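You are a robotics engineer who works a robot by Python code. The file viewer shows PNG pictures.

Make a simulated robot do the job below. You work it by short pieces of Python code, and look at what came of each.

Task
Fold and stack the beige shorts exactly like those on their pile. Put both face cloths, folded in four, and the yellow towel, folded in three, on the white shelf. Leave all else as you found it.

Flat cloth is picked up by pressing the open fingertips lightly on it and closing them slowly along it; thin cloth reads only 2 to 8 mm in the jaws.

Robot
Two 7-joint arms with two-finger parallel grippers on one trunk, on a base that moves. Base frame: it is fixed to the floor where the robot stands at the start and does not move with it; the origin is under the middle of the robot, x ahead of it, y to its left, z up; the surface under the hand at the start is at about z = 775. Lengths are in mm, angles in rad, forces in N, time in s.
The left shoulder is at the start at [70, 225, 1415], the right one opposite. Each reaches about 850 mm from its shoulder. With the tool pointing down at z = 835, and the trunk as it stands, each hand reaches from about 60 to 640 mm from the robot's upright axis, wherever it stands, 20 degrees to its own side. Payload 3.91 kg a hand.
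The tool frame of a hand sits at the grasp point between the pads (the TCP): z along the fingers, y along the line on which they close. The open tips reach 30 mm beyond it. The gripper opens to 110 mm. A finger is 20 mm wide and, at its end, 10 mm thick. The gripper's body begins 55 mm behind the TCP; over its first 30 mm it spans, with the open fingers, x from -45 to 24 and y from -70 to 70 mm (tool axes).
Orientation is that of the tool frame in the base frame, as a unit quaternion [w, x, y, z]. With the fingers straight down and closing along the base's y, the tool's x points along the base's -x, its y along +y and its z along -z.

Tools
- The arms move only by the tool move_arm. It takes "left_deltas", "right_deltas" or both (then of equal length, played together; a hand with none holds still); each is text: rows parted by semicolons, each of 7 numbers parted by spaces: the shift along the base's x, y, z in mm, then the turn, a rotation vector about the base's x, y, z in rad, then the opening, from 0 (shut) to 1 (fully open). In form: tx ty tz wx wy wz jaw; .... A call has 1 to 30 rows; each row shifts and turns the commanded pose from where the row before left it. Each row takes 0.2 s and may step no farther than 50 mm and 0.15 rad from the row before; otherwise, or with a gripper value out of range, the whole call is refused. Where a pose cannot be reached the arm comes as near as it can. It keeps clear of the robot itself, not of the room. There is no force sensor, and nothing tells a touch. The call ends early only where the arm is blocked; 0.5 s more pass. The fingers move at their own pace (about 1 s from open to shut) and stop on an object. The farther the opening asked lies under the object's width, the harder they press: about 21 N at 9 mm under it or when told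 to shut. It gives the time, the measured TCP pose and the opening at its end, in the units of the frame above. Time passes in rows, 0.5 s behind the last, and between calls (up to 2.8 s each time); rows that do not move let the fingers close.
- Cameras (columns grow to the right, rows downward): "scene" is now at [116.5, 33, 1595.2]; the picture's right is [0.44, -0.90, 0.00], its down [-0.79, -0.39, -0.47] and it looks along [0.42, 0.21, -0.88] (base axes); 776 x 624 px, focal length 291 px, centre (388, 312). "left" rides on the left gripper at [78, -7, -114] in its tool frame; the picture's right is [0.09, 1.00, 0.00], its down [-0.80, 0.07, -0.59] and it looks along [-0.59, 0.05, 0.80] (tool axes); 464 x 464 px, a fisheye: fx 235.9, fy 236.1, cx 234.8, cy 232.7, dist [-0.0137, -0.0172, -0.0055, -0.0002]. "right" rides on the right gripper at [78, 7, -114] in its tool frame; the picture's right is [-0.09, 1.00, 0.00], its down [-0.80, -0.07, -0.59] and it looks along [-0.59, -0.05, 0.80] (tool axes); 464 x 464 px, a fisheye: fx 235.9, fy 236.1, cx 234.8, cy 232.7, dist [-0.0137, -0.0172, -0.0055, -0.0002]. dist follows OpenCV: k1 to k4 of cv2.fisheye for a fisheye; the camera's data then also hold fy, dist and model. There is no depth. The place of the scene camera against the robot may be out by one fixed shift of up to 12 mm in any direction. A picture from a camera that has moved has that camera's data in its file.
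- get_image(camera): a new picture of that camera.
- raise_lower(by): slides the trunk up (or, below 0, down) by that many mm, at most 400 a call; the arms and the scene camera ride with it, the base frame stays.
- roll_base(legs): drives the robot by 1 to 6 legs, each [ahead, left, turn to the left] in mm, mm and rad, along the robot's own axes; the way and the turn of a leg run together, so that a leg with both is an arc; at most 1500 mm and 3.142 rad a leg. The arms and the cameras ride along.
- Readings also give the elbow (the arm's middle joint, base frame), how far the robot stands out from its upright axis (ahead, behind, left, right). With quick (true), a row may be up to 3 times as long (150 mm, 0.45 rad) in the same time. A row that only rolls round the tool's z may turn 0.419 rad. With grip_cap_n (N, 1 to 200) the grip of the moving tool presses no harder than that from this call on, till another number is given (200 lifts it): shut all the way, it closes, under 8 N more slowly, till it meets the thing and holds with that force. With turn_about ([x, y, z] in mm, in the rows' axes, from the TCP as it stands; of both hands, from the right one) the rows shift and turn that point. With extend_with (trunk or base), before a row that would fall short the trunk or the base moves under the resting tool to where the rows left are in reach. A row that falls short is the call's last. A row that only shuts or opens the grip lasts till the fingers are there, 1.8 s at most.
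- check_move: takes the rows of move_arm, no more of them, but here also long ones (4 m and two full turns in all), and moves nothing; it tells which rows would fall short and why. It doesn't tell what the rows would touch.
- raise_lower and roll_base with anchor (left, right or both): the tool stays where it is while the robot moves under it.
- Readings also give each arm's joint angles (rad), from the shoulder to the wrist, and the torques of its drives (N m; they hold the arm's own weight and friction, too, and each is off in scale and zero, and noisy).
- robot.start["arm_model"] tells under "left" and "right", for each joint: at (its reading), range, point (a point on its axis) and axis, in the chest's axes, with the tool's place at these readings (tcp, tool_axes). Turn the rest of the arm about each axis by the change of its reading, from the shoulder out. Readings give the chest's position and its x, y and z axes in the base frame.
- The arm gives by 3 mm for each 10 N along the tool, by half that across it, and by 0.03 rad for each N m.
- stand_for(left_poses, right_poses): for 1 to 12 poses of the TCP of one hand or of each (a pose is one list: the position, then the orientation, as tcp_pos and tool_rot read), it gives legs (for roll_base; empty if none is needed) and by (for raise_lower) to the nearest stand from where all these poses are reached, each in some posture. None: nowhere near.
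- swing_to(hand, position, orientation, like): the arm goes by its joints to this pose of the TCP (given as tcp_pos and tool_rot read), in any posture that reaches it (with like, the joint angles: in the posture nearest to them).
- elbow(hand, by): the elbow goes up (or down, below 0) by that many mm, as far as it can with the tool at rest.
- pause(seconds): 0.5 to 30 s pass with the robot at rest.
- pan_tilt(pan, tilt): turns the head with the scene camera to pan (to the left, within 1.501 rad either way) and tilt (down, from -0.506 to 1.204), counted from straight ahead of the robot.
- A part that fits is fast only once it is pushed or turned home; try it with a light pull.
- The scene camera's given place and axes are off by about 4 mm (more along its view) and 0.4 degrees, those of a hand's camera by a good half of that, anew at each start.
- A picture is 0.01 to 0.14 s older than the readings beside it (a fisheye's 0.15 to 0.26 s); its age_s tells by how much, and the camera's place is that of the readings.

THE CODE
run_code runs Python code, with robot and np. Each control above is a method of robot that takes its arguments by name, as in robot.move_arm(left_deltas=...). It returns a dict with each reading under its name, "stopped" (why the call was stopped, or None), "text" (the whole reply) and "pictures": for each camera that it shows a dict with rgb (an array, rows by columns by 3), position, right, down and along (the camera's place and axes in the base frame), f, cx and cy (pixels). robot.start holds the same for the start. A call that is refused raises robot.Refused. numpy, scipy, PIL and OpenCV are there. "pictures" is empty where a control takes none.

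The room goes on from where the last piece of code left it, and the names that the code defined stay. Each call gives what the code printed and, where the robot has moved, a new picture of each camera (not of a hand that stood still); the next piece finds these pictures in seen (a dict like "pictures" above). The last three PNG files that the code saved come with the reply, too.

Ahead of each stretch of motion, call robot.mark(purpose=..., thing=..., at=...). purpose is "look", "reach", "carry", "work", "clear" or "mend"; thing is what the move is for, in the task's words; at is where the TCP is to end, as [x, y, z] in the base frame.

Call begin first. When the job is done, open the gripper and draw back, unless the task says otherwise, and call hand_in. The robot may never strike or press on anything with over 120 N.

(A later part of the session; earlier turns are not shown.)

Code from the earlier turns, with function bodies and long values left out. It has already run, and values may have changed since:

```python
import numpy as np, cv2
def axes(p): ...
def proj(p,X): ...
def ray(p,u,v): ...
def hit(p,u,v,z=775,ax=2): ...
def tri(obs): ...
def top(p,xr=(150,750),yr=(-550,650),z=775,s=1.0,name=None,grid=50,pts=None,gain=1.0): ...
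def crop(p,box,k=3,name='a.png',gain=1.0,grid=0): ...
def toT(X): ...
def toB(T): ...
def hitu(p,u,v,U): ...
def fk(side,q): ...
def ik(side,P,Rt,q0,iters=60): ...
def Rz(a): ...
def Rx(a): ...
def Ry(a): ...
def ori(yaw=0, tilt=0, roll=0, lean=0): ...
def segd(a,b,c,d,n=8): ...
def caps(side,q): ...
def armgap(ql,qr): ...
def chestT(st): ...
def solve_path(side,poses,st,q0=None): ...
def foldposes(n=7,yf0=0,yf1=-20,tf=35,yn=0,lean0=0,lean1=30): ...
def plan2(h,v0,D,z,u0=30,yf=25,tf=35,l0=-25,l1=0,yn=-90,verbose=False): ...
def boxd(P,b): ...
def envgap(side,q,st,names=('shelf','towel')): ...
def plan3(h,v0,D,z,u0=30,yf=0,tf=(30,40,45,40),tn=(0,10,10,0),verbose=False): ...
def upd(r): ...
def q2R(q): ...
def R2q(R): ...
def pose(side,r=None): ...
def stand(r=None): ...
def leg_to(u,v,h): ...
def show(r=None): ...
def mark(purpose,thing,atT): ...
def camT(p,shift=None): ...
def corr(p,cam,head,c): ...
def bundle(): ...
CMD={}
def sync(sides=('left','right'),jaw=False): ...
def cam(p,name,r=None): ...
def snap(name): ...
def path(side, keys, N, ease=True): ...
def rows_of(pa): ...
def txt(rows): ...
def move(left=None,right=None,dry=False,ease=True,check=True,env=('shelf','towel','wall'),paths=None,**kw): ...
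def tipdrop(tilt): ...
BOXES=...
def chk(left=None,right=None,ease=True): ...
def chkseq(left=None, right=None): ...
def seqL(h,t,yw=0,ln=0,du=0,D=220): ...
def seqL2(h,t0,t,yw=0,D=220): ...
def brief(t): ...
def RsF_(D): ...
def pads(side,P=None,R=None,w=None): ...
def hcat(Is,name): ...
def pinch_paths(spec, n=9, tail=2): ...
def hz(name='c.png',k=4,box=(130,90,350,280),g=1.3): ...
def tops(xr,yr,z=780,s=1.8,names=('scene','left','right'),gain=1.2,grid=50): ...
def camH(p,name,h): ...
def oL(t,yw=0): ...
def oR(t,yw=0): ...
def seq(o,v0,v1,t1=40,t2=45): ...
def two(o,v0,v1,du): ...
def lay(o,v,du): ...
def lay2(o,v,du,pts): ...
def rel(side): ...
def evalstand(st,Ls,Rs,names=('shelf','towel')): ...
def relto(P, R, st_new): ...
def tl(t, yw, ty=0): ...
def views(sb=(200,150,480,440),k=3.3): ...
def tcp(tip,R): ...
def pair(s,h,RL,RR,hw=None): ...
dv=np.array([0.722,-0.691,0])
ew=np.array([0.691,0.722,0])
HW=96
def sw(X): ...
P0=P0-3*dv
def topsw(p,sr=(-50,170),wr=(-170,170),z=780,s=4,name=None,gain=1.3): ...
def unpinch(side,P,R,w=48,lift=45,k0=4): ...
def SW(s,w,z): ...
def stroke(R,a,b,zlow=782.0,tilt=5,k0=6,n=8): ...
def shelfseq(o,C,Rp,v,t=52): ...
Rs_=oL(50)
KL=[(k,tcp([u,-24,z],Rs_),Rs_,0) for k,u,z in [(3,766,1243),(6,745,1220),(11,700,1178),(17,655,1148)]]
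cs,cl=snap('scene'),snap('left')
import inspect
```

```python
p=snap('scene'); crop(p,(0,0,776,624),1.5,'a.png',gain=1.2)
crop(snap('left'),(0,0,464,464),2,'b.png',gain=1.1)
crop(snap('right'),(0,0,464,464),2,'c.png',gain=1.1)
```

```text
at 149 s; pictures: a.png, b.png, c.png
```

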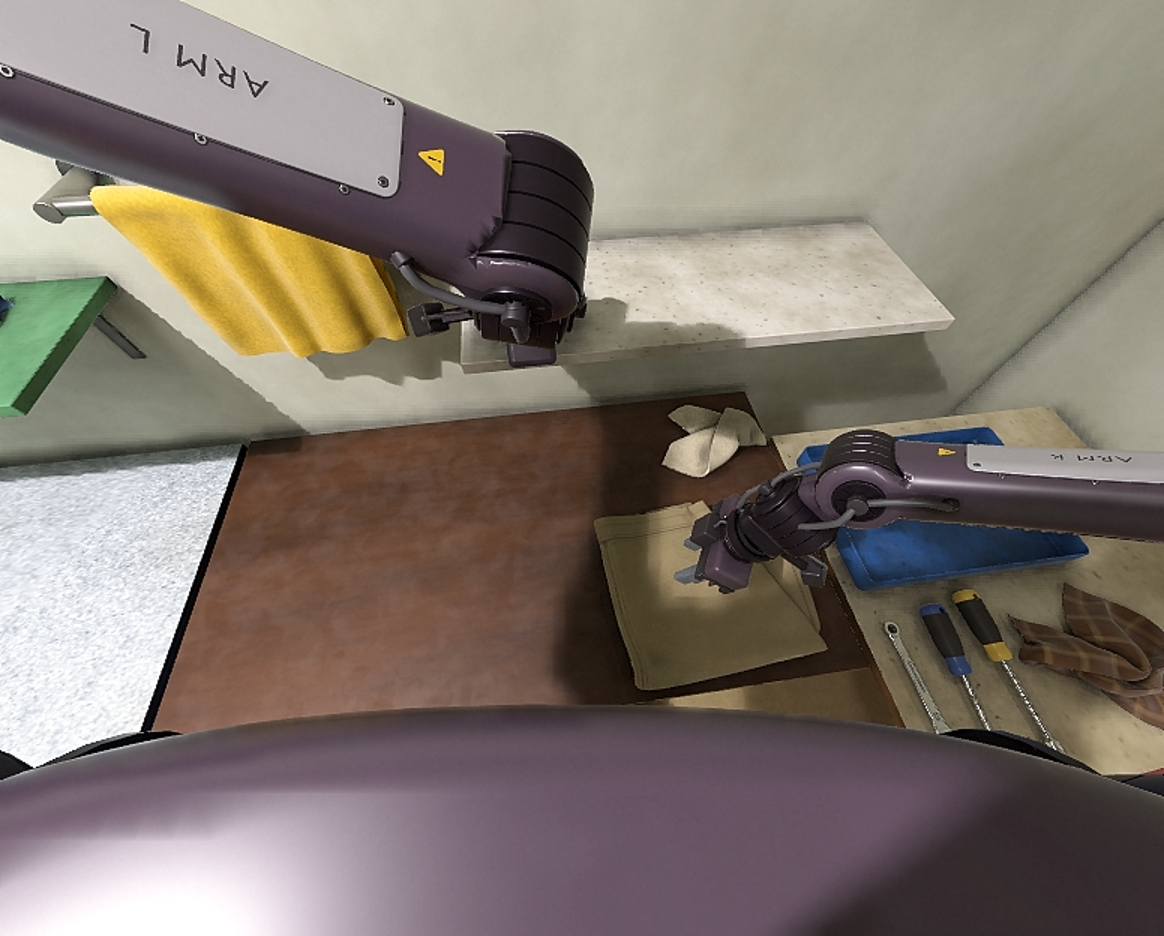

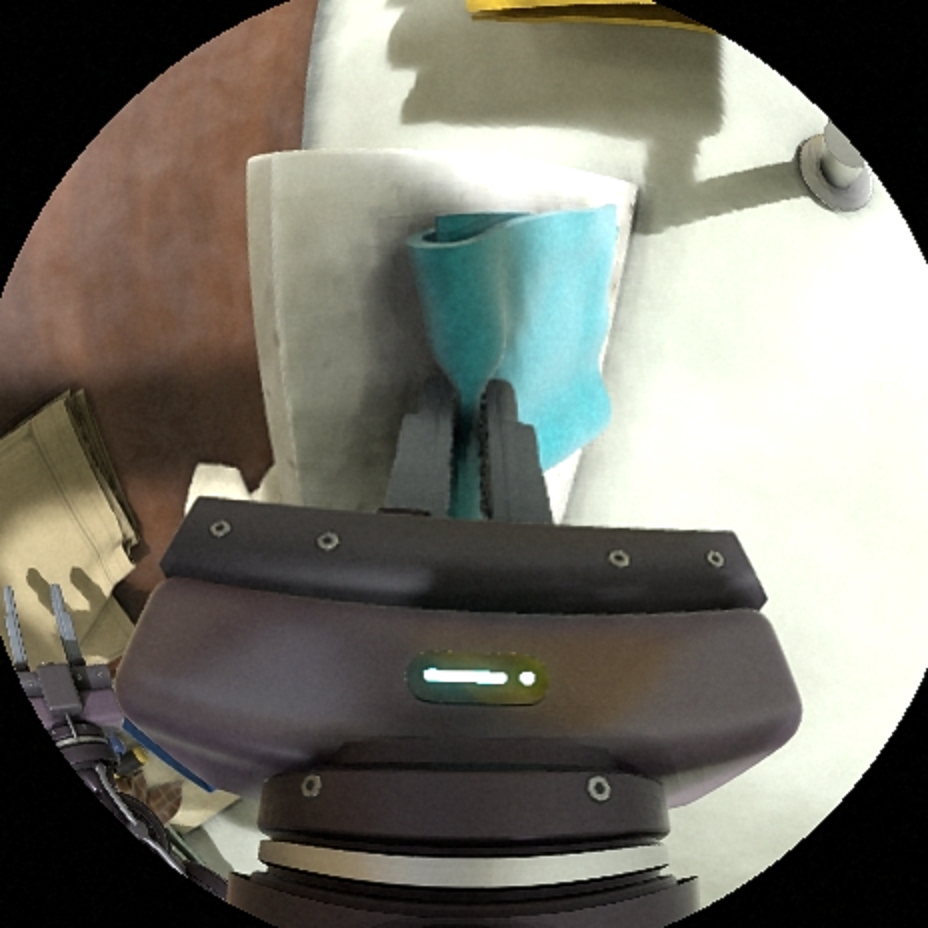

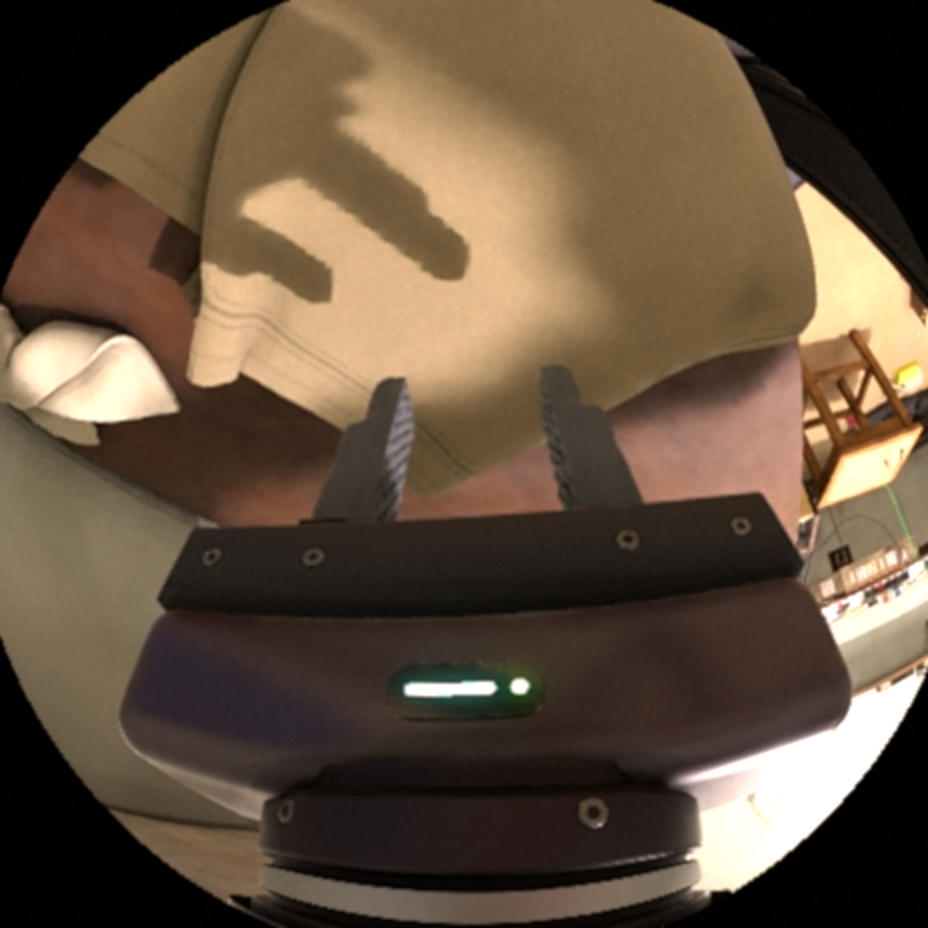

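```python
P,R,w=CMD['left']
mark('clear','teal face cloth',P+[-60,0,55])
K=[(1,P,R,10),(3,P+[0,0,2],R,24),(4,P+[0,0,2],R,25),(10,P+[-60,0,55],R,42)]
r=move(K)
show()
crop(snap('left'),(100,40,380,320),3,'b.png',gain=1.0)
crop(snap('scene'),(200,80,560,330),3,'a.png',gain=1.2)
```

```text
left at [ 571.6  -23.9 1222.7] err [-0.4  0.1  0.4] rot err 0.004 w 42.3 elbow [ 366.1  227.  1536. ] tq [11.64, 2.17, 4.98, -4.76, -0.71, -0.64, 0.01]
t 157.1 stopped None stand [  76.8  -10.1   -7.  1309.3]
  left [ 571.6  -23.9 1222.7] z [0.77, -0.0, -0.64] y [0.64, 0.0, 0.77] w 42.3 elbow [ 366.1  227.  1536. ] tq [11.64, 2.17, 4.98, -4.76, -0.71, -0.64, 0.01]
  right [ 410.2 -220.9  904.8] z [0.17, 0.3, -0.94] y [-0.87, 0.5, 0.0] w 43.8 elbow [ 234.3 -514.8 1294. ] tq [8.65, 0.65, 8.68, 3.85, 0.68, -0.03, 0.04]
at 157 s; pictures: scene, left, b.png, a.png
```

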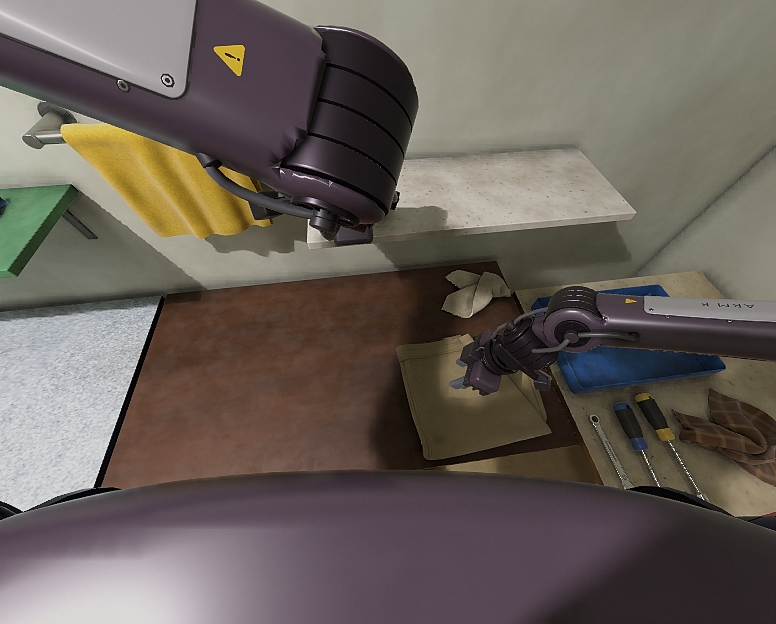

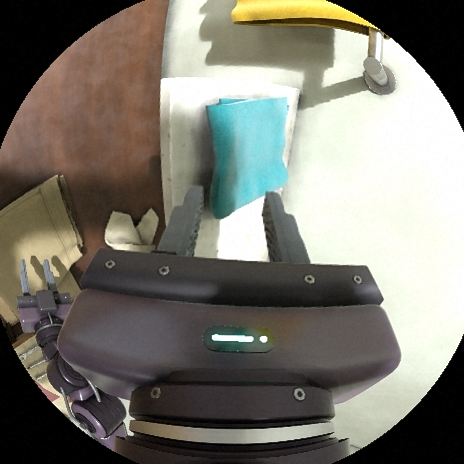

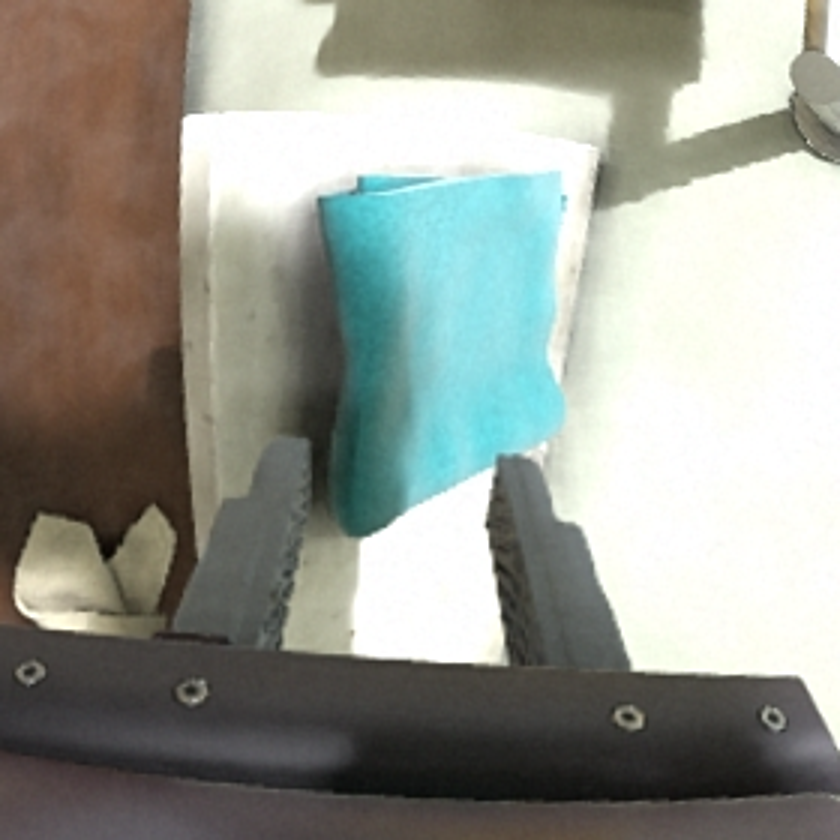

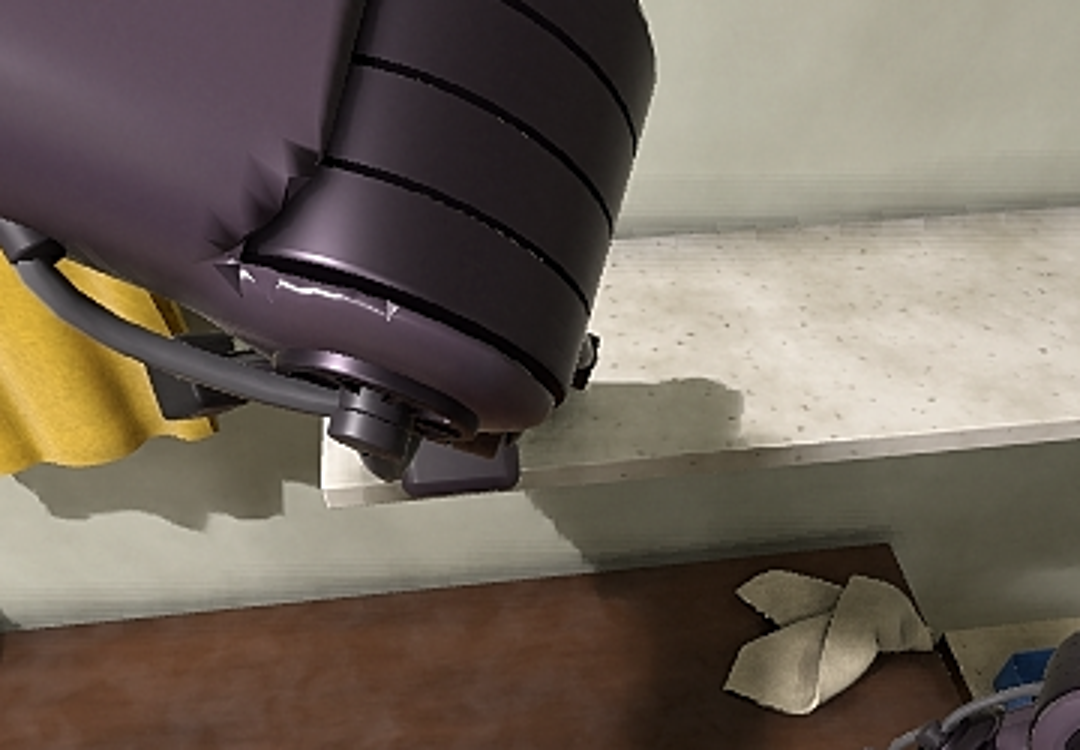

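```python
pl=snap('left'); top(pl,xr=(580,840),yr=(-150,100),z=1133,s=3.2,name='a.png',grid=20)
ps=snap('scene'); top(ps,xr=(580,840),yr=(-520,-190),z=785,s=3.0,name='b.png',grid=20,gain=1.5)
pr=snap('right'); top(pr,xr=(580,840),yr=(-520,-190),z=785,s=3.0,name='d.png',grid=20,gain=1.0)
```

```text
at 157 s; pictures: a.png, b.png, d.png
```

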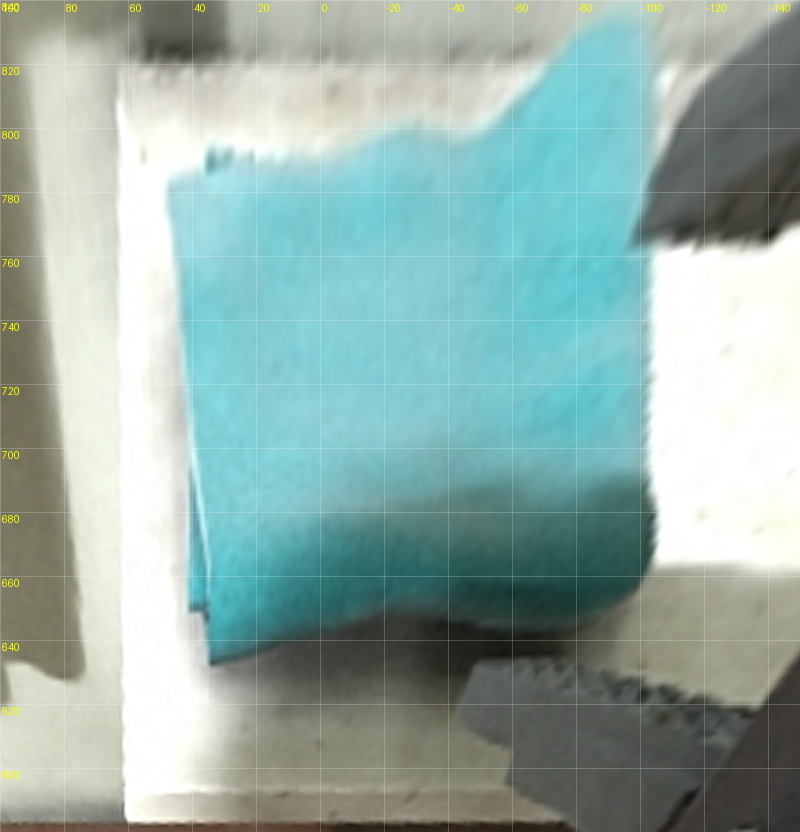

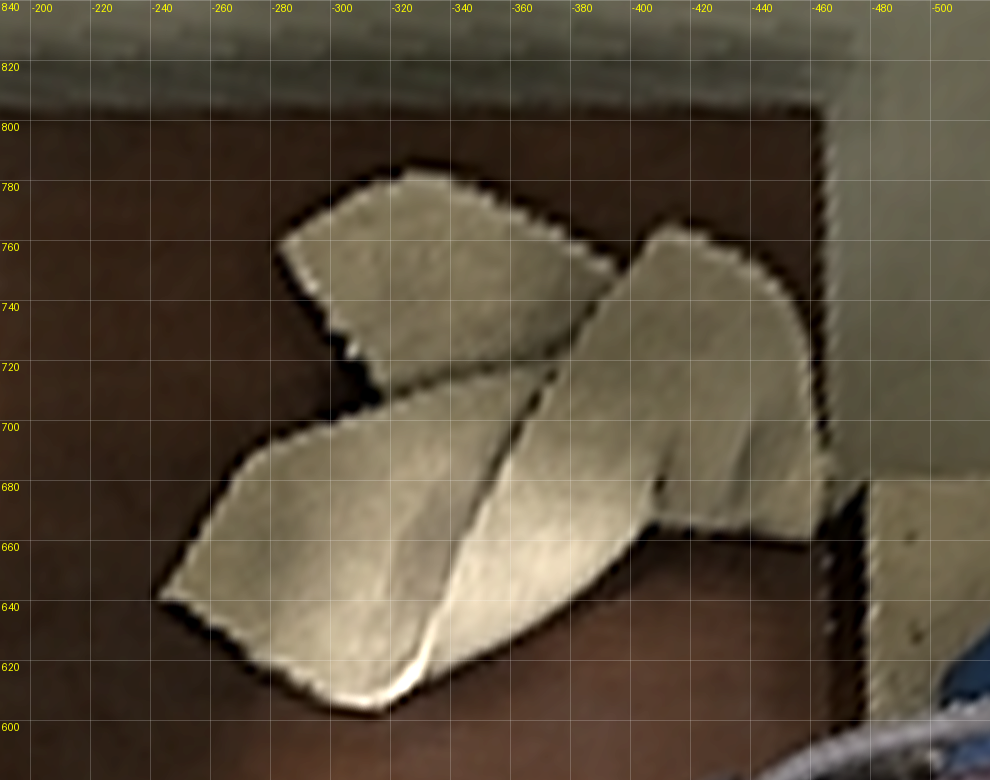

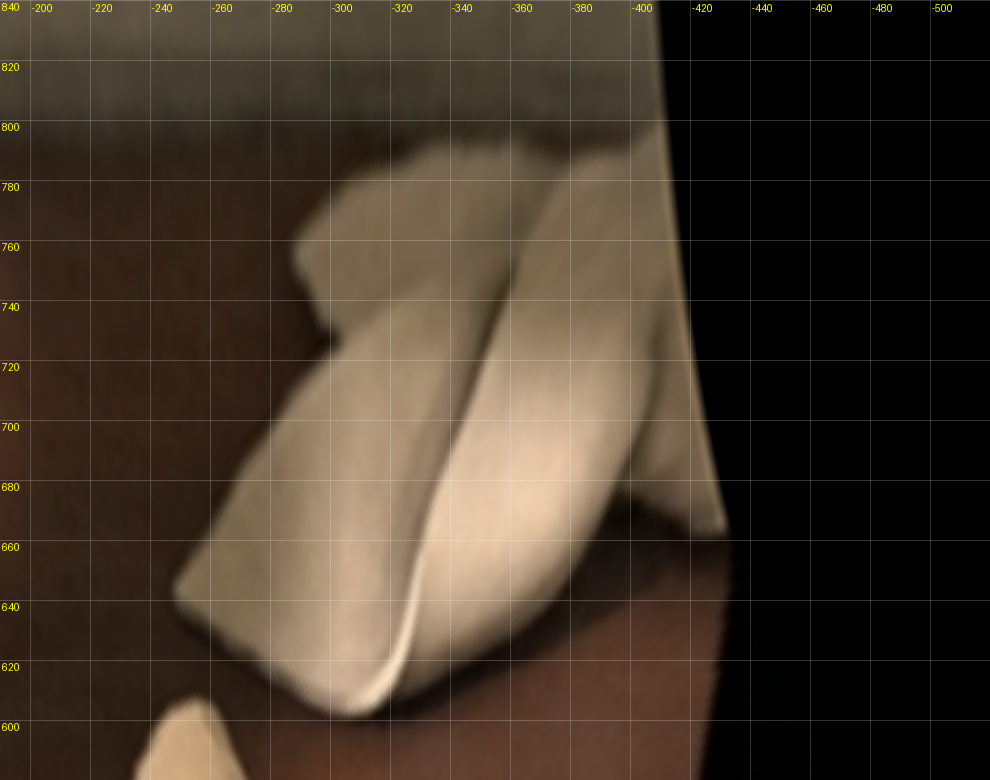

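```python
print(P0,dv,ew,HW)
for nm in ['RL','RR','RL2','RR2','RLe','RRe','RLs','RRs']:
    if nm in globals():
        R=globals()[nm]; print(nm,'x',R[:,0].round(2),'y',R[:,1].round(2),'z',R[:,2].round(2))
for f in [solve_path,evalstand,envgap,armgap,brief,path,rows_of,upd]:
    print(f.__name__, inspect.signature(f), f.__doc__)
print(BOXES)
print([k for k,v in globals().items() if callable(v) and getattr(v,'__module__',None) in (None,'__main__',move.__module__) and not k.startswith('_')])
for y in (0,90,-90): 
    R=ori(y,30); print(y,R[:,0].round(2),R[:,1].round(2),R[:,2].round(2))
print(robot.start['arm_model']['left'])
```

```text
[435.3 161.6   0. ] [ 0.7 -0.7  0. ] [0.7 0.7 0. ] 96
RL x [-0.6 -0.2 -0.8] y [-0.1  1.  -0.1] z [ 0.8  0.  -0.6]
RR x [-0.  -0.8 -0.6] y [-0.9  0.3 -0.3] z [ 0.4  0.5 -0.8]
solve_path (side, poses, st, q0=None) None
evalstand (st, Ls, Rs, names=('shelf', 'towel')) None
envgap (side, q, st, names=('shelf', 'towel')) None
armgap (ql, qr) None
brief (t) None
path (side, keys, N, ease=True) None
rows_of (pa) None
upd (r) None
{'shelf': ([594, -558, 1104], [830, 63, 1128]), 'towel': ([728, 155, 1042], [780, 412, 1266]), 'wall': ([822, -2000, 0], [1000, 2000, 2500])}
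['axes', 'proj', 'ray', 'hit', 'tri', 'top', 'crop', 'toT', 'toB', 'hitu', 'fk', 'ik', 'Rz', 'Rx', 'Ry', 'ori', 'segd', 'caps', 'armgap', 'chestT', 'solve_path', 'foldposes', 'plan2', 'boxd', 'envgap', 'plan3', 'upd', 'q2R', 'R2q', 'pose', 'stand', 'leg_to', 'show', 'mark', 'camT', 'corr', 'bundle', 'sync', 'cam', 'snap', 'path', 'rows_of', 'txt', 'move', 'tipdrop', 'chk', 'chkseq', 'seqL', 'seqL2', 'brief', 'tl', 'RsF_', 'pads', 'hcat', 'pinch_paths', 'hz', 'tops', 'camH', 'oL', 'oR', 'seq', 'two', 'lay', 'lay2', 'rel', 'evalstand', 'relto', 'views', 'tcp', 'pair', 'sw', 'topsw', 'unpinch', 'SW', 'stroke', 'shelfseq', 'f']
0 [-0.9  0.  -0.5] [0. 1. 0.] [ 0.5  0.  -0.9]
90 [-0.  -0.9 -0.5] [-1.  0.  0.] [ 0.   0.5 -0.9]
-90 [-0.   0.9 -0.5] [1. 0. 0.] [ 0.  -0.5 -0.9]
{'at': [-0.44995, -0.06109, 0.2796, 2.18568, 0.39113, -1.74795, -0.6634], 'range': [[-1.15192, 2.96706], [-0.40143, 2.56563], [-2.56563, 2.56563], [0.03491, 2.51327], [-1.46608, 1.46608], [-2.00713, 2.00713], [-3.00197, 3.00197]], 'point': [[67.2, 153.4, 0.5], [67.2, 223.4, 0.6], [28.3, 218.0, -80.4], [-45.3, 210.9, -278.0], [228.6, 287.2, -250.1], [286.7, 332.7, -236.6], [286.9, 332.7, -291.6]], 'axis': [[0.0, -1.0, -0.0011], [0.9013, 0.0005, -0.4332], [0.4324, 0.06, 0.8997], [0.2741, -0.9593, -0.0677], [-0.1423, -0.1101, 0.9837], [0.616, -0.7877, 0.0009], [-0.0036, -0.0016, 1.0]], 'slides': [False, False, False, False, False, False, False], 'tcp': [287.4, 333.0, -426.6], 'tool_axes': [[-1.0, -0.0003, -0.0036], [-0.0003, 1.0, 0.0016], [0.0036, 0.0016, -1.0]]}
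at 157 s; pictures: none, as the robot has not moved
```

```python
E=np.array([640,-243,778.]); F=np.array([758,-285,778.])
def dirv(a): return np.array([np.cos(np.radians(a)),np.sin(np.radians(a)),0])
RF=ori(-13,40); RE=ori(10,28)
RF2=tl(45,-40,45)
Fp=F+22*dirv(-103); Ep=E+22*dirv(-78)
Ls=[(np.array([480,-20,1000.]),ori(-40,30)),(np.array([540,-90,880.]),ori(-20,35)),(np.array([540,-90,880.]),ori(-20,35)),(tcp(Ep,RE),RE)]
Rs=[(np.array([520,-260,880.]),ori(20,30)),(tcp(Fp,RF),RF),(tcp(Fp+[0,-10,30],RF2),RF2),(tcp(Fp+[0,-10,30],RF2),RF2)]
for z in (1310,1250,1200,1150):
    print(z, evalstand((77,-10,-7,z),Ls,Rs,names=('shelf','towel','wall')))
```

```text
1310 [(0, 0, 158, 86), (0, 0, 88, 60), (0, 0, 196, 52), (56, 0, 23, 54)]
1250 [(0, 0, 156, 86), (0, 0, 94, 60), (0, 0, 174, 59), (38, 0, 9, 59)]
1200 [(0, 0, 159, 86), (0, 0, 67, 60), (0, 0, 100, 59), (24, 0, -3, 59)]
1150 [(24, 0, 154, 93), (0, 0, 72, 60), (0, 0, 72, 59), (20, 0, -20, 59)]
at 157 s; pictures: none, as the robot has not moved
```

```python
def slay(P0_,ewh,sign,tL,tR,yL,yR):
    e=dirv(ewh); d=dirv(ewh+90*sign); out=[[],[]]
    for s,h in((-10,250),(20,215),(160,98),(108,88),(38,10)):
        c=np.array([P0_[0],P0_[1],775+h])+s*d
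        out[0].append((tcp(c+96*e,tL),tL)); out[1].append((tcp(c-96*e,tR),tR))
    return out
for st in [(75,-100,-7),(75,-130,-7),(75,-160,-7),(75,-160,0),(75,-190,0),(75,-100,-15)]:
  for z in (1250,1180):
    a=evalstand(st+(z,),Ls,Rs,names=('shelf','towel','wall'))
    SL=slay((460,115),135,1,ori(0,5),tl(25,-90,90),0,0)
    b=evalstand(st+(z,),SL[0],SL[1],names=('shelf','towel','wall'))
    print(st,z,a[1:],'|',b)
```

```text
(75, -100, -7) 1250 [(0, 0, 110, 60), (0, 0, 195, 59), (0, 0, -18, 59)] | [(109, 62, 115, 14), (91, 30, 100, 23), (55, 0, 76, 134), (42, 0, 80, 101), (0, 0, 100, 104)]
(75, -100, -7) 1180 [(0, 0, 107, 60), (0, 0, 142, 59), (0, 0, -19, 59)] | [(166, 92, 106, 22), (149, 66, 96, 40), (105, 6, 57, 137), (81, 0, 84, 101), (0, 27, 105, 100)]
(75, -130, -7) 1250 [(0, 0, 116, 60), (0, 0, 205, 59), (0, 0, -19, 59)] | [(105, 77, 124, 24), (87, 44, 112, 32), (62, 0, 83, 134), (44, 0, 86, 101), (0, 0, 100, 104)]
(75, -130, -7) 1180 [(0, 0, 115, 60), (0, 0, 160, 59), (0, 0, -19, 59)] | [(162, 102, 120, 31), (145, 72, 110, 45), (110, 0, 64, 134), (80, 0, 94, 101), (0, 45, 89, 131)]
(75, -160, -7) 1250 [(0, 0, 119, 60), (0, 0, 205, 59), (0, 0, -19, 59)] | [(102, 95, 132, 35), (81, 64, 129, 38), (66, 0, 92, 134), (40, 6, 100, 102), (0, 4, 101, 107)]
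(75, -160, -7) 1180 [(0, 0, 119, 60), (0, 0, 181, 59), (0, 0, -19, 59)] | [(158, 116, 131, 41), (140, 84, 123, 51), (110, 0, 82, 134), (76, 0, 102, 101), (0, 40, 96, 138)]
(75, -160, 0) 1250 [(0, 0, 121, 60), (0, 0, 205, 59), (0, 0, -18, 59)] | [(98, 61, 121, 11), (74, 29, 107, 21), (45, 0, 87, 134), (11, 0, 97, 101), (0, 0, 100, 104)]
(75, -160, 0) 1180 [(0, 0, 120, 60), (0, 0, 153, 59), (0, 0, -19, 59)] | [(151, 88, 125, 20), (132, 59, 115, 34), (95, 0, 84, 134), (64, 0, 97, 101), (0, 29, 96, 128)]
(75, -190, 0) 1250 [(0, 0, 124, 60), (0, 0, 205, 59), (0, 0, -19, 59)] | [(98, 80, 129, 21), (73, 49, 113, 31), (41, 0, 94, 134), (5, 4, 99, 103), (0, 0, 100, 104)]
(75, -190, 0) 1180 [(0, 0, 124, 60), (0, 0, 176, 59), (0, 0, -19, 59)] | [(149, 102, 133, 28), (129, 70, 125, 39), (92, 0, 96, 134), (59, 0, 100, 101), (0, 31, 99, 130)]
(75, -100, -15) 1250 [(0, 0, 108, 60), (0, 0, 204, 59), (0, 0, -19, 59)] | [(118, 96, 127, 42), (103, 64, 118, 45), (70, 0, 79, 134), (56, 0, 93, 101), (18, 6, 98, 108)]
(75, -100, -15) 1180 [(0, 0, 106, 60), (0, 0, 176, 59), (0, 0, -19, 59)] | [(176, 122, 127, 52), (161, 89, 117, 60), (129, 5, 30, 137), (109, 0, 63, 101), (7, 57, 81, 141)]
at 157 s; pictures: none, as the robot has not moved
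```

```python
RFa=ori(-20,42); RFb=tl(48,-10,-55); REa=ori(18,28)
Fp=F+22*dirv(-106); Ep=E+22*dirv(-75)
Ls=[(np.array([480,-100,950.]),ori(-40,35)),(tcp(Fp+[-40,20,50],RFa),RFa),(tcp(Fp,RFa),RFa),(tcp(Fp+[0,40,30],RFb),RFb),(tcp(Fp+[0,40,30],RFb),RFb)]
Rw=(np.array([470,-370,900.]),ori(35,30))
Rs=[Rw,Rw,Rw,Rw,(tcp(Ep,REa),REa)]
for st in [(75,-130,-7),(75,-160,-7),(75,-190,-7),(75,-190,-15),(75,-150,-15),(75,-120,-20)]:
  for z in (1250,1200,1150):
    print(st,z,evalstand(st+(z,),Ls,Rs,names=('shelf','towel','wall')))
print(robot.start['text'][:1500])
```

```text
(75, -130, -7) 1250 [(0, 0, 185, 114), (0, 0, 113, 67), (0, 0, 120, 61), (0, 0, 196, 59), (0, 0, 12, 59)]
(75, -130, -7) 1200 [(0, 0, 185, 114), (0, 0, 113, 66), (0, 0, 120, 61), (0, 0, 196, 59), (0, 0, 12, 59)]
(75, -130, -7) 1150 [(0, 0, 185, 114), (0, 0, 113, 66), (0, 0, 120, 61), (0, 0, 196, 59), (0, 0, 12, 59)]
(75, -160, -7) 1250 [(0, 0, 174, 114), (0, 0, 113, 67), (0, 0, 120, 62), (0, 0, 196, 59), (0, 0, 12, 59)]
(75, -160, -7) 1200 [(0, 0, 185, 114), (0, 0, 113, 67), (0, 0, 120, 61), (0, 0, 196, 59), (0, 0, 12, 59)]
(75, -160, -7) 1150 [(1, 0, 185, 114), (0, 0, 112, 67), (0, 0, 118, 61), (0, 0, 196, 59), (0, 0, 12, 59)]
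(75, -190, -7) 1250 [(0, 0, 151, 114), (0, 0, 108, 67), (0, 0, 120, 61), (0, 0, 196, 59), (0, 0, 12, 59)]
(75, -190, -7) 1200 [(0, 0, 185, 114), (0, 0, 107, 67), (0, 0, 118, 61), (0, 0, 196, 59), (0, 0, 12, 59)]
(75, -190, -7) 1150 [(12, 0, 181, 111), (0, 0, 106, 67), (0, 0, 115, 61), (0, 0, 196, 59), (0, 0, 12, 59)]
(75, -190, -15) 1250 [(0, 0, 185, 114), (0, 0, 107, 67), (0, 0, 120, 61), (0, 0, 196, 59), (0, 0, 12, 59)]
(75, -190, -15) 1200 [(20, 0, 183, 105), (0, 0, 102, 66), (0, 0, 116, 61), (0, 0, 191, 59), (0, 0, 12, 59)]
(75, -190, -15) 1150 [(39, 0, 174, 105), (0, 0, 105, 66), (0, 0, 113, 61), (0, 0, 179, 59), (0, 0, 12, 59)]
(75, -150, -15) 1250 [(0, 0, 185, 114), (0, 0, 113, 67), (0, 0, 120, 61), (0, 0, 196, 59), (0, 0, 12, 59)]
(75, -150, -15) 1200 [(10, 0, 182, 109), (0, 0, 111, 66), (0, 0, 120, 61), (0, 0, 196, 59), (0, 0, 12, 59)]
(75, -150, -15) 1150 [(26, 0, 175, 104), (0, 0, 113, 67), (0, 0, 118, 61), (0, 0, 196, 59), (0, 0, 12, 59)]
(75, -120, -20) 1250 [(0, 0, 185, 114), (0, 0, 113, 67), (0, 0, 120, 61), (0, 0, 196, 59), (0, 0, 12, 59)]
(75, -120, -20) 1200 [(17, 0, 178, 107), (0, 0, 113, 66), (0, 0, 120, 61), (0, 0, 196, 59), (0, 0, 12, 59)]
(75, -120, -20) 1150 [(31, 0, 172, 100), (0, 0, 113, 67), (0, 0, 120, 61), (0, 0, 196, 59), (0, 0, 12, 59)]
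time_s: 0.0
left_tcp_pos: [291.3, 335.2, 986.1]
left_tool_rot: [0.0, 0.0, 1.0, 0.0]
left_width: 109.9
left_joint angles: [-0.45, -0.061, 0.279, 2.185, 0.391, -1.747, -0.663]
left_joint torques: [2.05, 1.59, 0.68, 7.83, -0.01, 0.0, -0.05]
left_elbow: [-43.0, 212.0, 1137.0]
right_tcp_pos: [369.1, 66.9, 953.5]
right_tool_rot: [-0.002, 0.0, 1.0, -0.001]
right_width: 109.9
right_joint angles: [0.089, -0.084, -0.775, 1.574, 0.019, -1.696, 0.761]
right_joint torques: [6.37, -6.59, 0.93, 10.22, 0.03, -0.06, 0.1]
right_elbow: [110.0, -186.0, 1120.0]
trunk travel left (down, up): [-910.0, 30.0]
robot x, y, heading: [-1.6, -0.6, -0.001]
stands out: [420.0, 260.0, 400.0, 290.0]
chest position: [2.8, 1.6, 1414.8]
chest axes: [[1.0, 0.0, -0.002], [0.0, 1.0, -0.0011], [0.002, 0.0011, 1.0]]
head pan, tilt: [0.456, 1.08]
at 157 s; pictures: none, as the robot has not moved
```

```python
RFb=tl(48,-15,-65)
Ls[3]=Ls[4]=(tcp(Fp+[0,55,30],RFb),RFb)
SL=slay((435,140),45,-1,ori(0,8),ori(90,20),0,0)
for st in [(77,-10,-7),(77,-10,-15),(77,-50,-7),(77,-50,-12),(77,-80,-7),(77,-100,-7)]:
  for z in (1310,1250,1200):
    print(st,z,evalstand(st+(z,),Ls,Rs,names=('shelf','towel','wall'))[1:], [x[:2] for x in evalstand(st+(z,),SL[0],SL[1])])
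```

```text
(77, -10, -7) 1310 [(23, 39, 107, 58), (82, 39, 128, 68), (33, 39, 190, 28), (33, 0, 44, 28)] [(43, 14), (20, 0), (0, 0), (0, 0), (0, 0)]
(77, -10, -7) 1250 [(3, 0, 113, 63), (58, 0, 139, 78), (4, 0, 220, 40), (4, 0, 44, 40)] [(83, 52), (61, 35), (0, 0), (0, 0), (0, 0)]
(77, -10, -7) 1200 [(0, 2, 113, 66), (44, 2, 140, 76), (0, 2, 221, 49), (0, 0, 45, 50)] [(117, 84), (94, 67), (4, 15), (5, 1), (0, 0)]
(77, -10, -15) 1310 [(0, 28, 106, 62), (59, 28, 127, 69), (5, 28, 212, 23), (5, 0, 44, 23)] [(40, 15), (19, 0), (0, 0), (0, 0), (0, 0)]
(77, -10, -15) 1250 [(0, 0, 113, 66), (21, 0, 125, 73), (0, 0, 222, 51), (0, 0, 45, 50)] [(84, 51), (59, 34), (0, 0), (0, 0), (0, 0)]
(77, -10, -15) 1200 [(0, 0, 113, 66), (2, 0, 120, 62), (0, 0, 222, 53), (0, 0, 45, 53)] [(122, 81), (93, 64), (10, 11), (9, 0), (0, 0)]
(77, -50, -7) 1310 [(0, 35, 106, 62), (53, 35, 114, 71), (17, 35, 207, 22), (16, 0, 44, 24)] [(44, 6), (21, 0), (0, 0), (0, 0), (0, 0)]
(77, -50, -7) 1250 [(0, 0, 113, 66), (27, 0, 126, 76), (1, 0, 221, 32), (0, 0, 45, 31)] [(84, 43), (61, 26), (0, 0), (0, 0), (0, 0)]
(77, -50, -7) 1200 [(0, 0, 113, 66), (9, 0, 122, 66), (0, 0, 222, 53), (0, 0, 45, 53)] [(118, 73), (94, 56), (5, 5), (6, 0), (0, 0)]
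(77, -50, -12) 1310 [(0, 28, 106, 66), (34, 28, 119, 67), (0, 28, 213, 21), (0, 0, 45, 21)] [(42, 5), (20, 0), (0, 0), (0, 0), (0, 0)]
(77, -50, -12) 1250 [(0, 0, 113, 66), (7, 0, 121, 65), (0, 0, 222, 54), (0, 0, 45, 54)] [(83, 41), (61, 24), (0, 0), (0, 0), (0, 0)]
(77, -50, -12) 1200 [(0, 0, 113, 66), (0, 0, 120, 61), (0, 0, 222, 53), (0, 0, 45, 53)] [(120, 72), (94, 55), (9, 2), (8, 0), (0, 0)]
(77, -80, -7) 1310 [(0, 28, 108, 66), (35, 28, 120, 70), (5, 28, 212, 27), (5, 0, 44, 27)] [(45, 0), (21, 0), (0, 0), (0, 0), (0, 0)]
(77, -80, -7) 1250 [(0, 0, 113, 66), (8, 0, 121, 66), (0, 0, 222, 50), (0, 0, 45, 50)] [(85, 35), (61, 18), (0, 0), (0, 0), (0, 0)]
(77, -80, -7) 1200 [(0, 0, 113, 66), (0, 0, 120, 61), (0, 0, 222, 53), (0, 0, 45, 53)] [(118, 66), (95, 49), (6, 0), (6, 0), (0, 0)]
(77, -100, -7) 1310 [(0, 22, 109, 66), (72, 22, 169, 32), (0, 22, 216, 23), (0, 0, 45, 23)] [(46, 0), (21, 0), (0, 0), (0, 0), (0, 0)]
(77, -100, -7) 1250 [(0, 0, 113, 66), (0, 0, 120, 62), (0, 0, 222, 53), (0, 0, 45, 54)] [(86, 32), (62, 14), (0, 0), (0, 0), (0, 0)]
(77, -100, -7) 1200 [(0, 0, 113, 66), (0, 0, 120, 62), (0, 0, 222, 53), (0, 0, 45, 53)] [(119, 63), (95, 45), (6, 0), (6, 0), (0, 0)]
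at 157 s; pictures: none, as the robot has not moved
```

```python
stN=(77,-70,-10); dz=-95
PL,RL_=relto(np.array([520,-130,900.-dz]),ori(-30,38),stN)
PR,RR_=relto(np.array([480,-370,895.-dz]),ori(35,30),stN)
print(PL,PR)
KL=[(5,np.array([505,-35,1175.]),ori(-70,20)@np.eye(3) if False else tl(45,-70,-10),44),(14,PL,RL_,44)]
KR=[(14,PR,RR_,44)]
move(KL,KR,dry=True)
```

```text
[522.4 -46.6 995. ] [ 495.1 -288.4  990. ]
left max step 27.4 0.126 rows 14
right max step 14.7 0.045 rows 14
left ik err 0.2 env {'shelf': 57, 'towel': 213, 'wall': 220} q end [0.82, 0.57, -1.14, 2.06, -1.22, -1.06, 2.17]
right ik err 0.3 env {'shelf': 77, 'towel': 479, 'wall': 296} q end [0.75, 1.29, -0.99, 2.09, -0.95, -0.21, 1.37]
arm gap 143
every row is in reach
at 157 s; pictures: scene
```

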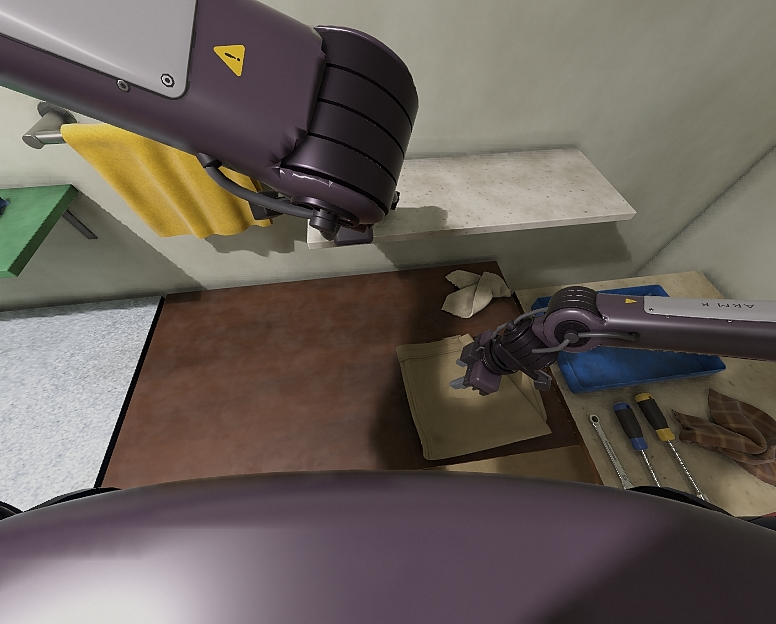

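```python
mark('reach','cream face cloth',[520,-130,900])
r=move(KL,KR)
pS1=snap('scene')
upd(robot.roll_base(legs=[leg_to(*stN)])); sync()
pS2=snap('scene')
upd(robot.raise_lower(by=dz)); sync(); show()
crop(pS1,(280,110,480,260),5,'a.png',gain=1.1)
hz('c.png',box=(0,0,464,300),k=2.0,g=1.2)
crop(snap('scene'),(330,200,560,400),4,'b.png',gain=1.4,grid=20)
```

```text
left at [522.2 -46.4 995.7] err [-0.2  0.2  0.7] rot err 0.001 w 43.4 elbow [ 459.2  282.8 1339. ] tq [14.46, 0.21, 7.03, 0.35, 0.41, -0.51, -0.05]
  right at [ 495.3 -288.9  989.5] err [ 0.2 -0.5 -0.5] rot err 0.005 w 43.8 elbow [ 171.7 -534.8 1310. ] tq [8.1, -1.15, 10.94, 2.13, 0.98, -0.07, 0.11]
t 164.3 stopped None stand [  81.2  -71.6  -10.2 1213.1]
  left [ 523.8 -131.6  901.2] z [0.53, -0.31, -0.79] y [0.5, 0.87, -0.0] w 43.4 elbow [ 478.4  200.3 1243. ] tq [13.48, -0.34, 6.81, -0.14, 0.51, -0.62, -0.05]
  right [ 484.4 -372.6  895. ] z [0.41, 0.29, -0.86] y [-0.58, 0.82, 0.0] w 43.8 elbow [ 147.8 -601.  1215. ] tq [8.16, -1.13, 10.5, 1.4, 1.09, -0.08, 0.04]
at 164 s; pictures: scene, right, left, a.png, c.png, b.png
```

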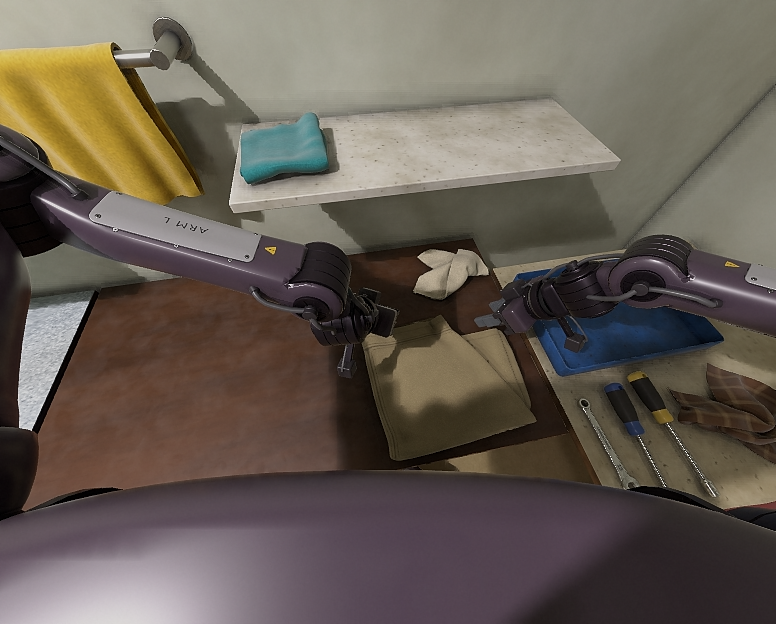

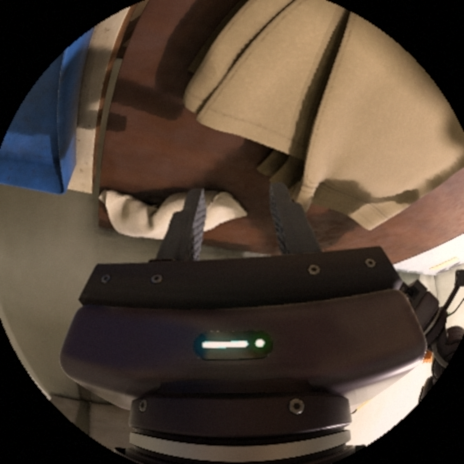

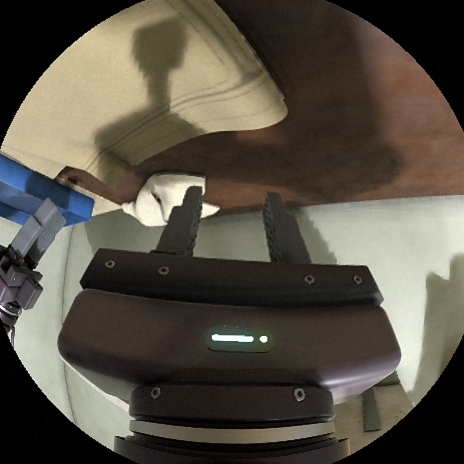

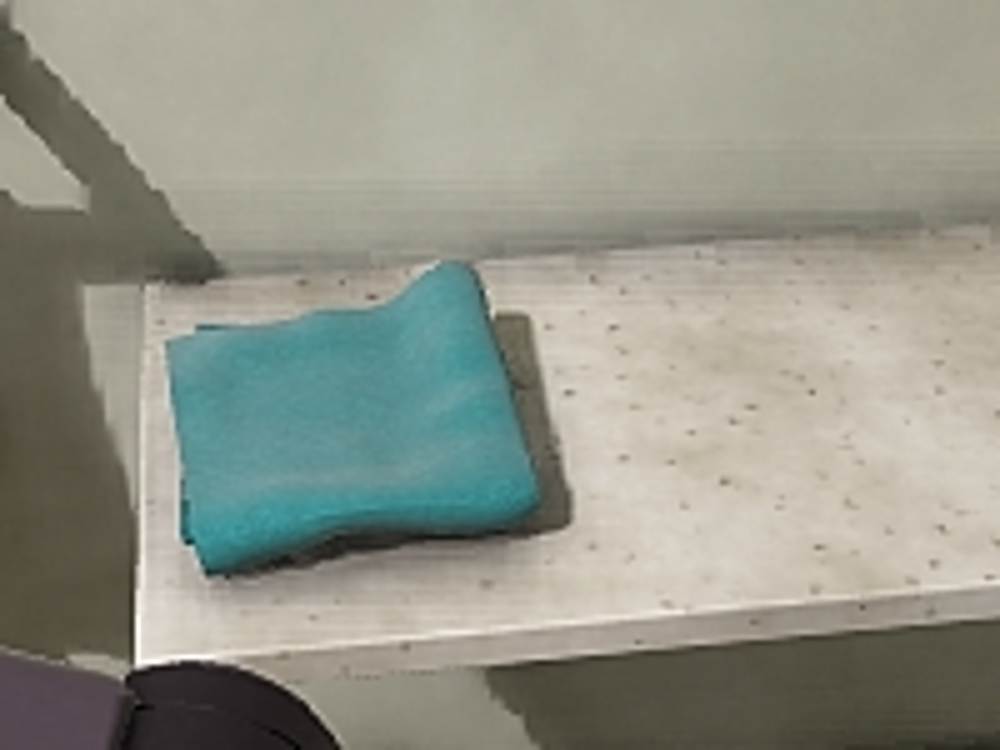

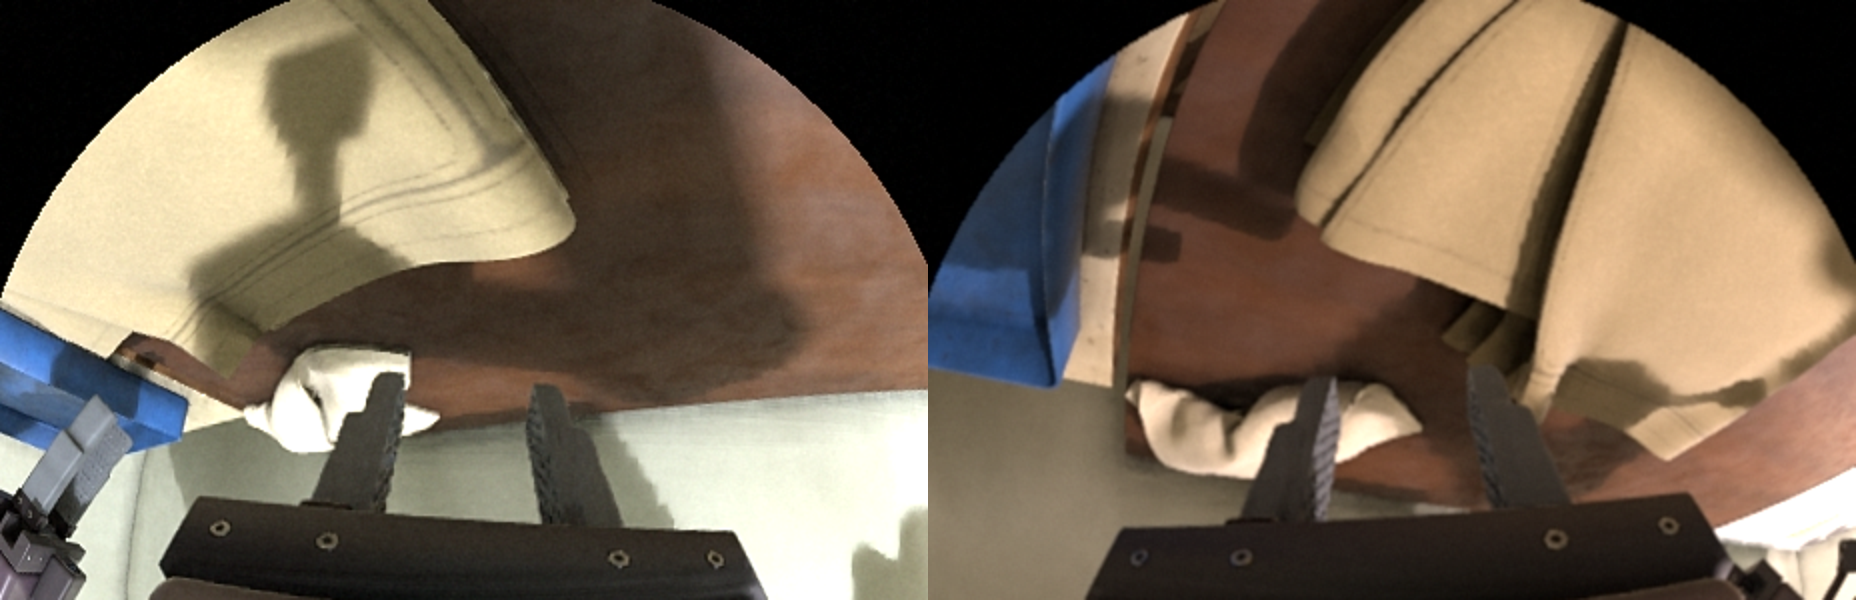

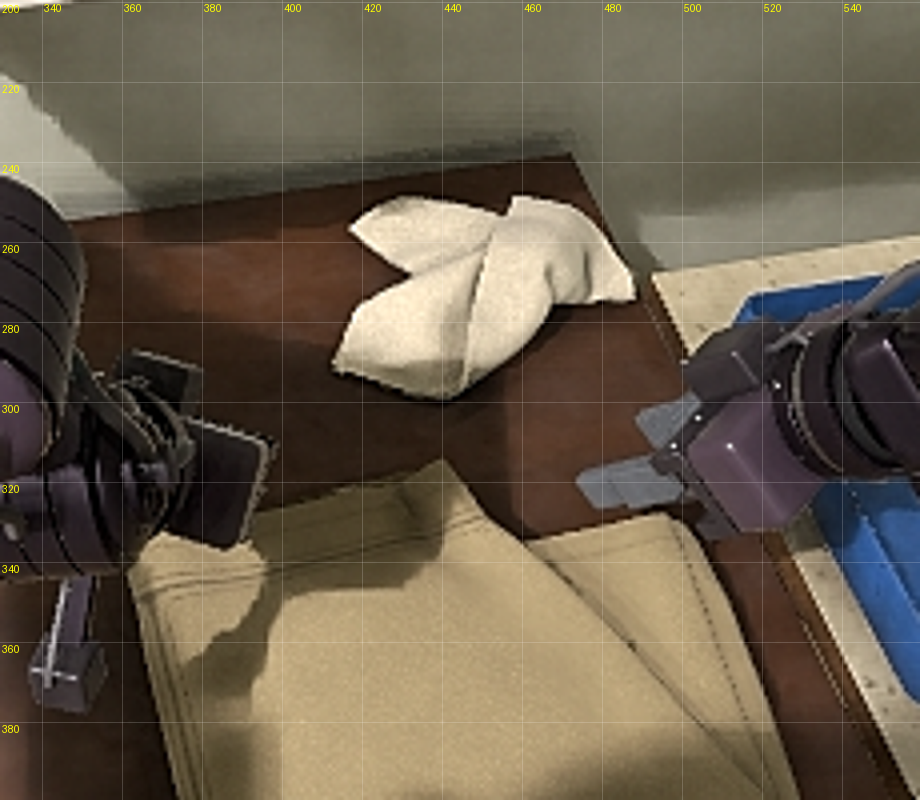

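```python
ps,pl,pr=snap('scene'),snap('left'),snap('right')
print('E',tri([(ps,413.2,292),(pl,205.5,176),(pr,247,215)]))
print('F',tri([(ps,417.2,257.2),(pl,220,208)]))
print(hit(ps,413.2,292,778),hit(ps,417.2,257.2,778), hit(pl,220,208,778), hit(pl,205.5,176,778))
hcat([crop(pl,(110,155,240,240),7,None,gain=0.85),crop(pr,(90,170,260,255),7,None,gain=1.0)],'c.png')
top(ps,xr=(580,840),yr=(-520,-190),z=779,s=3.0,name='b.png',grid=20,gain=1.1)
```

```text
E (array([ 646.3, -245.9,  780.6]), [4.3, 3.1, 4.0])
F (array([ 763.9, -286.5,  778.3]), [1.6, 1.6])
[ 643.7 -248.2  778. ] [ 762.7 -287.6  778. ] [ 766.6 -286.3  778. ] [ 648.9 -244.5  778. ]
at 164 s; pictures: b.png
```

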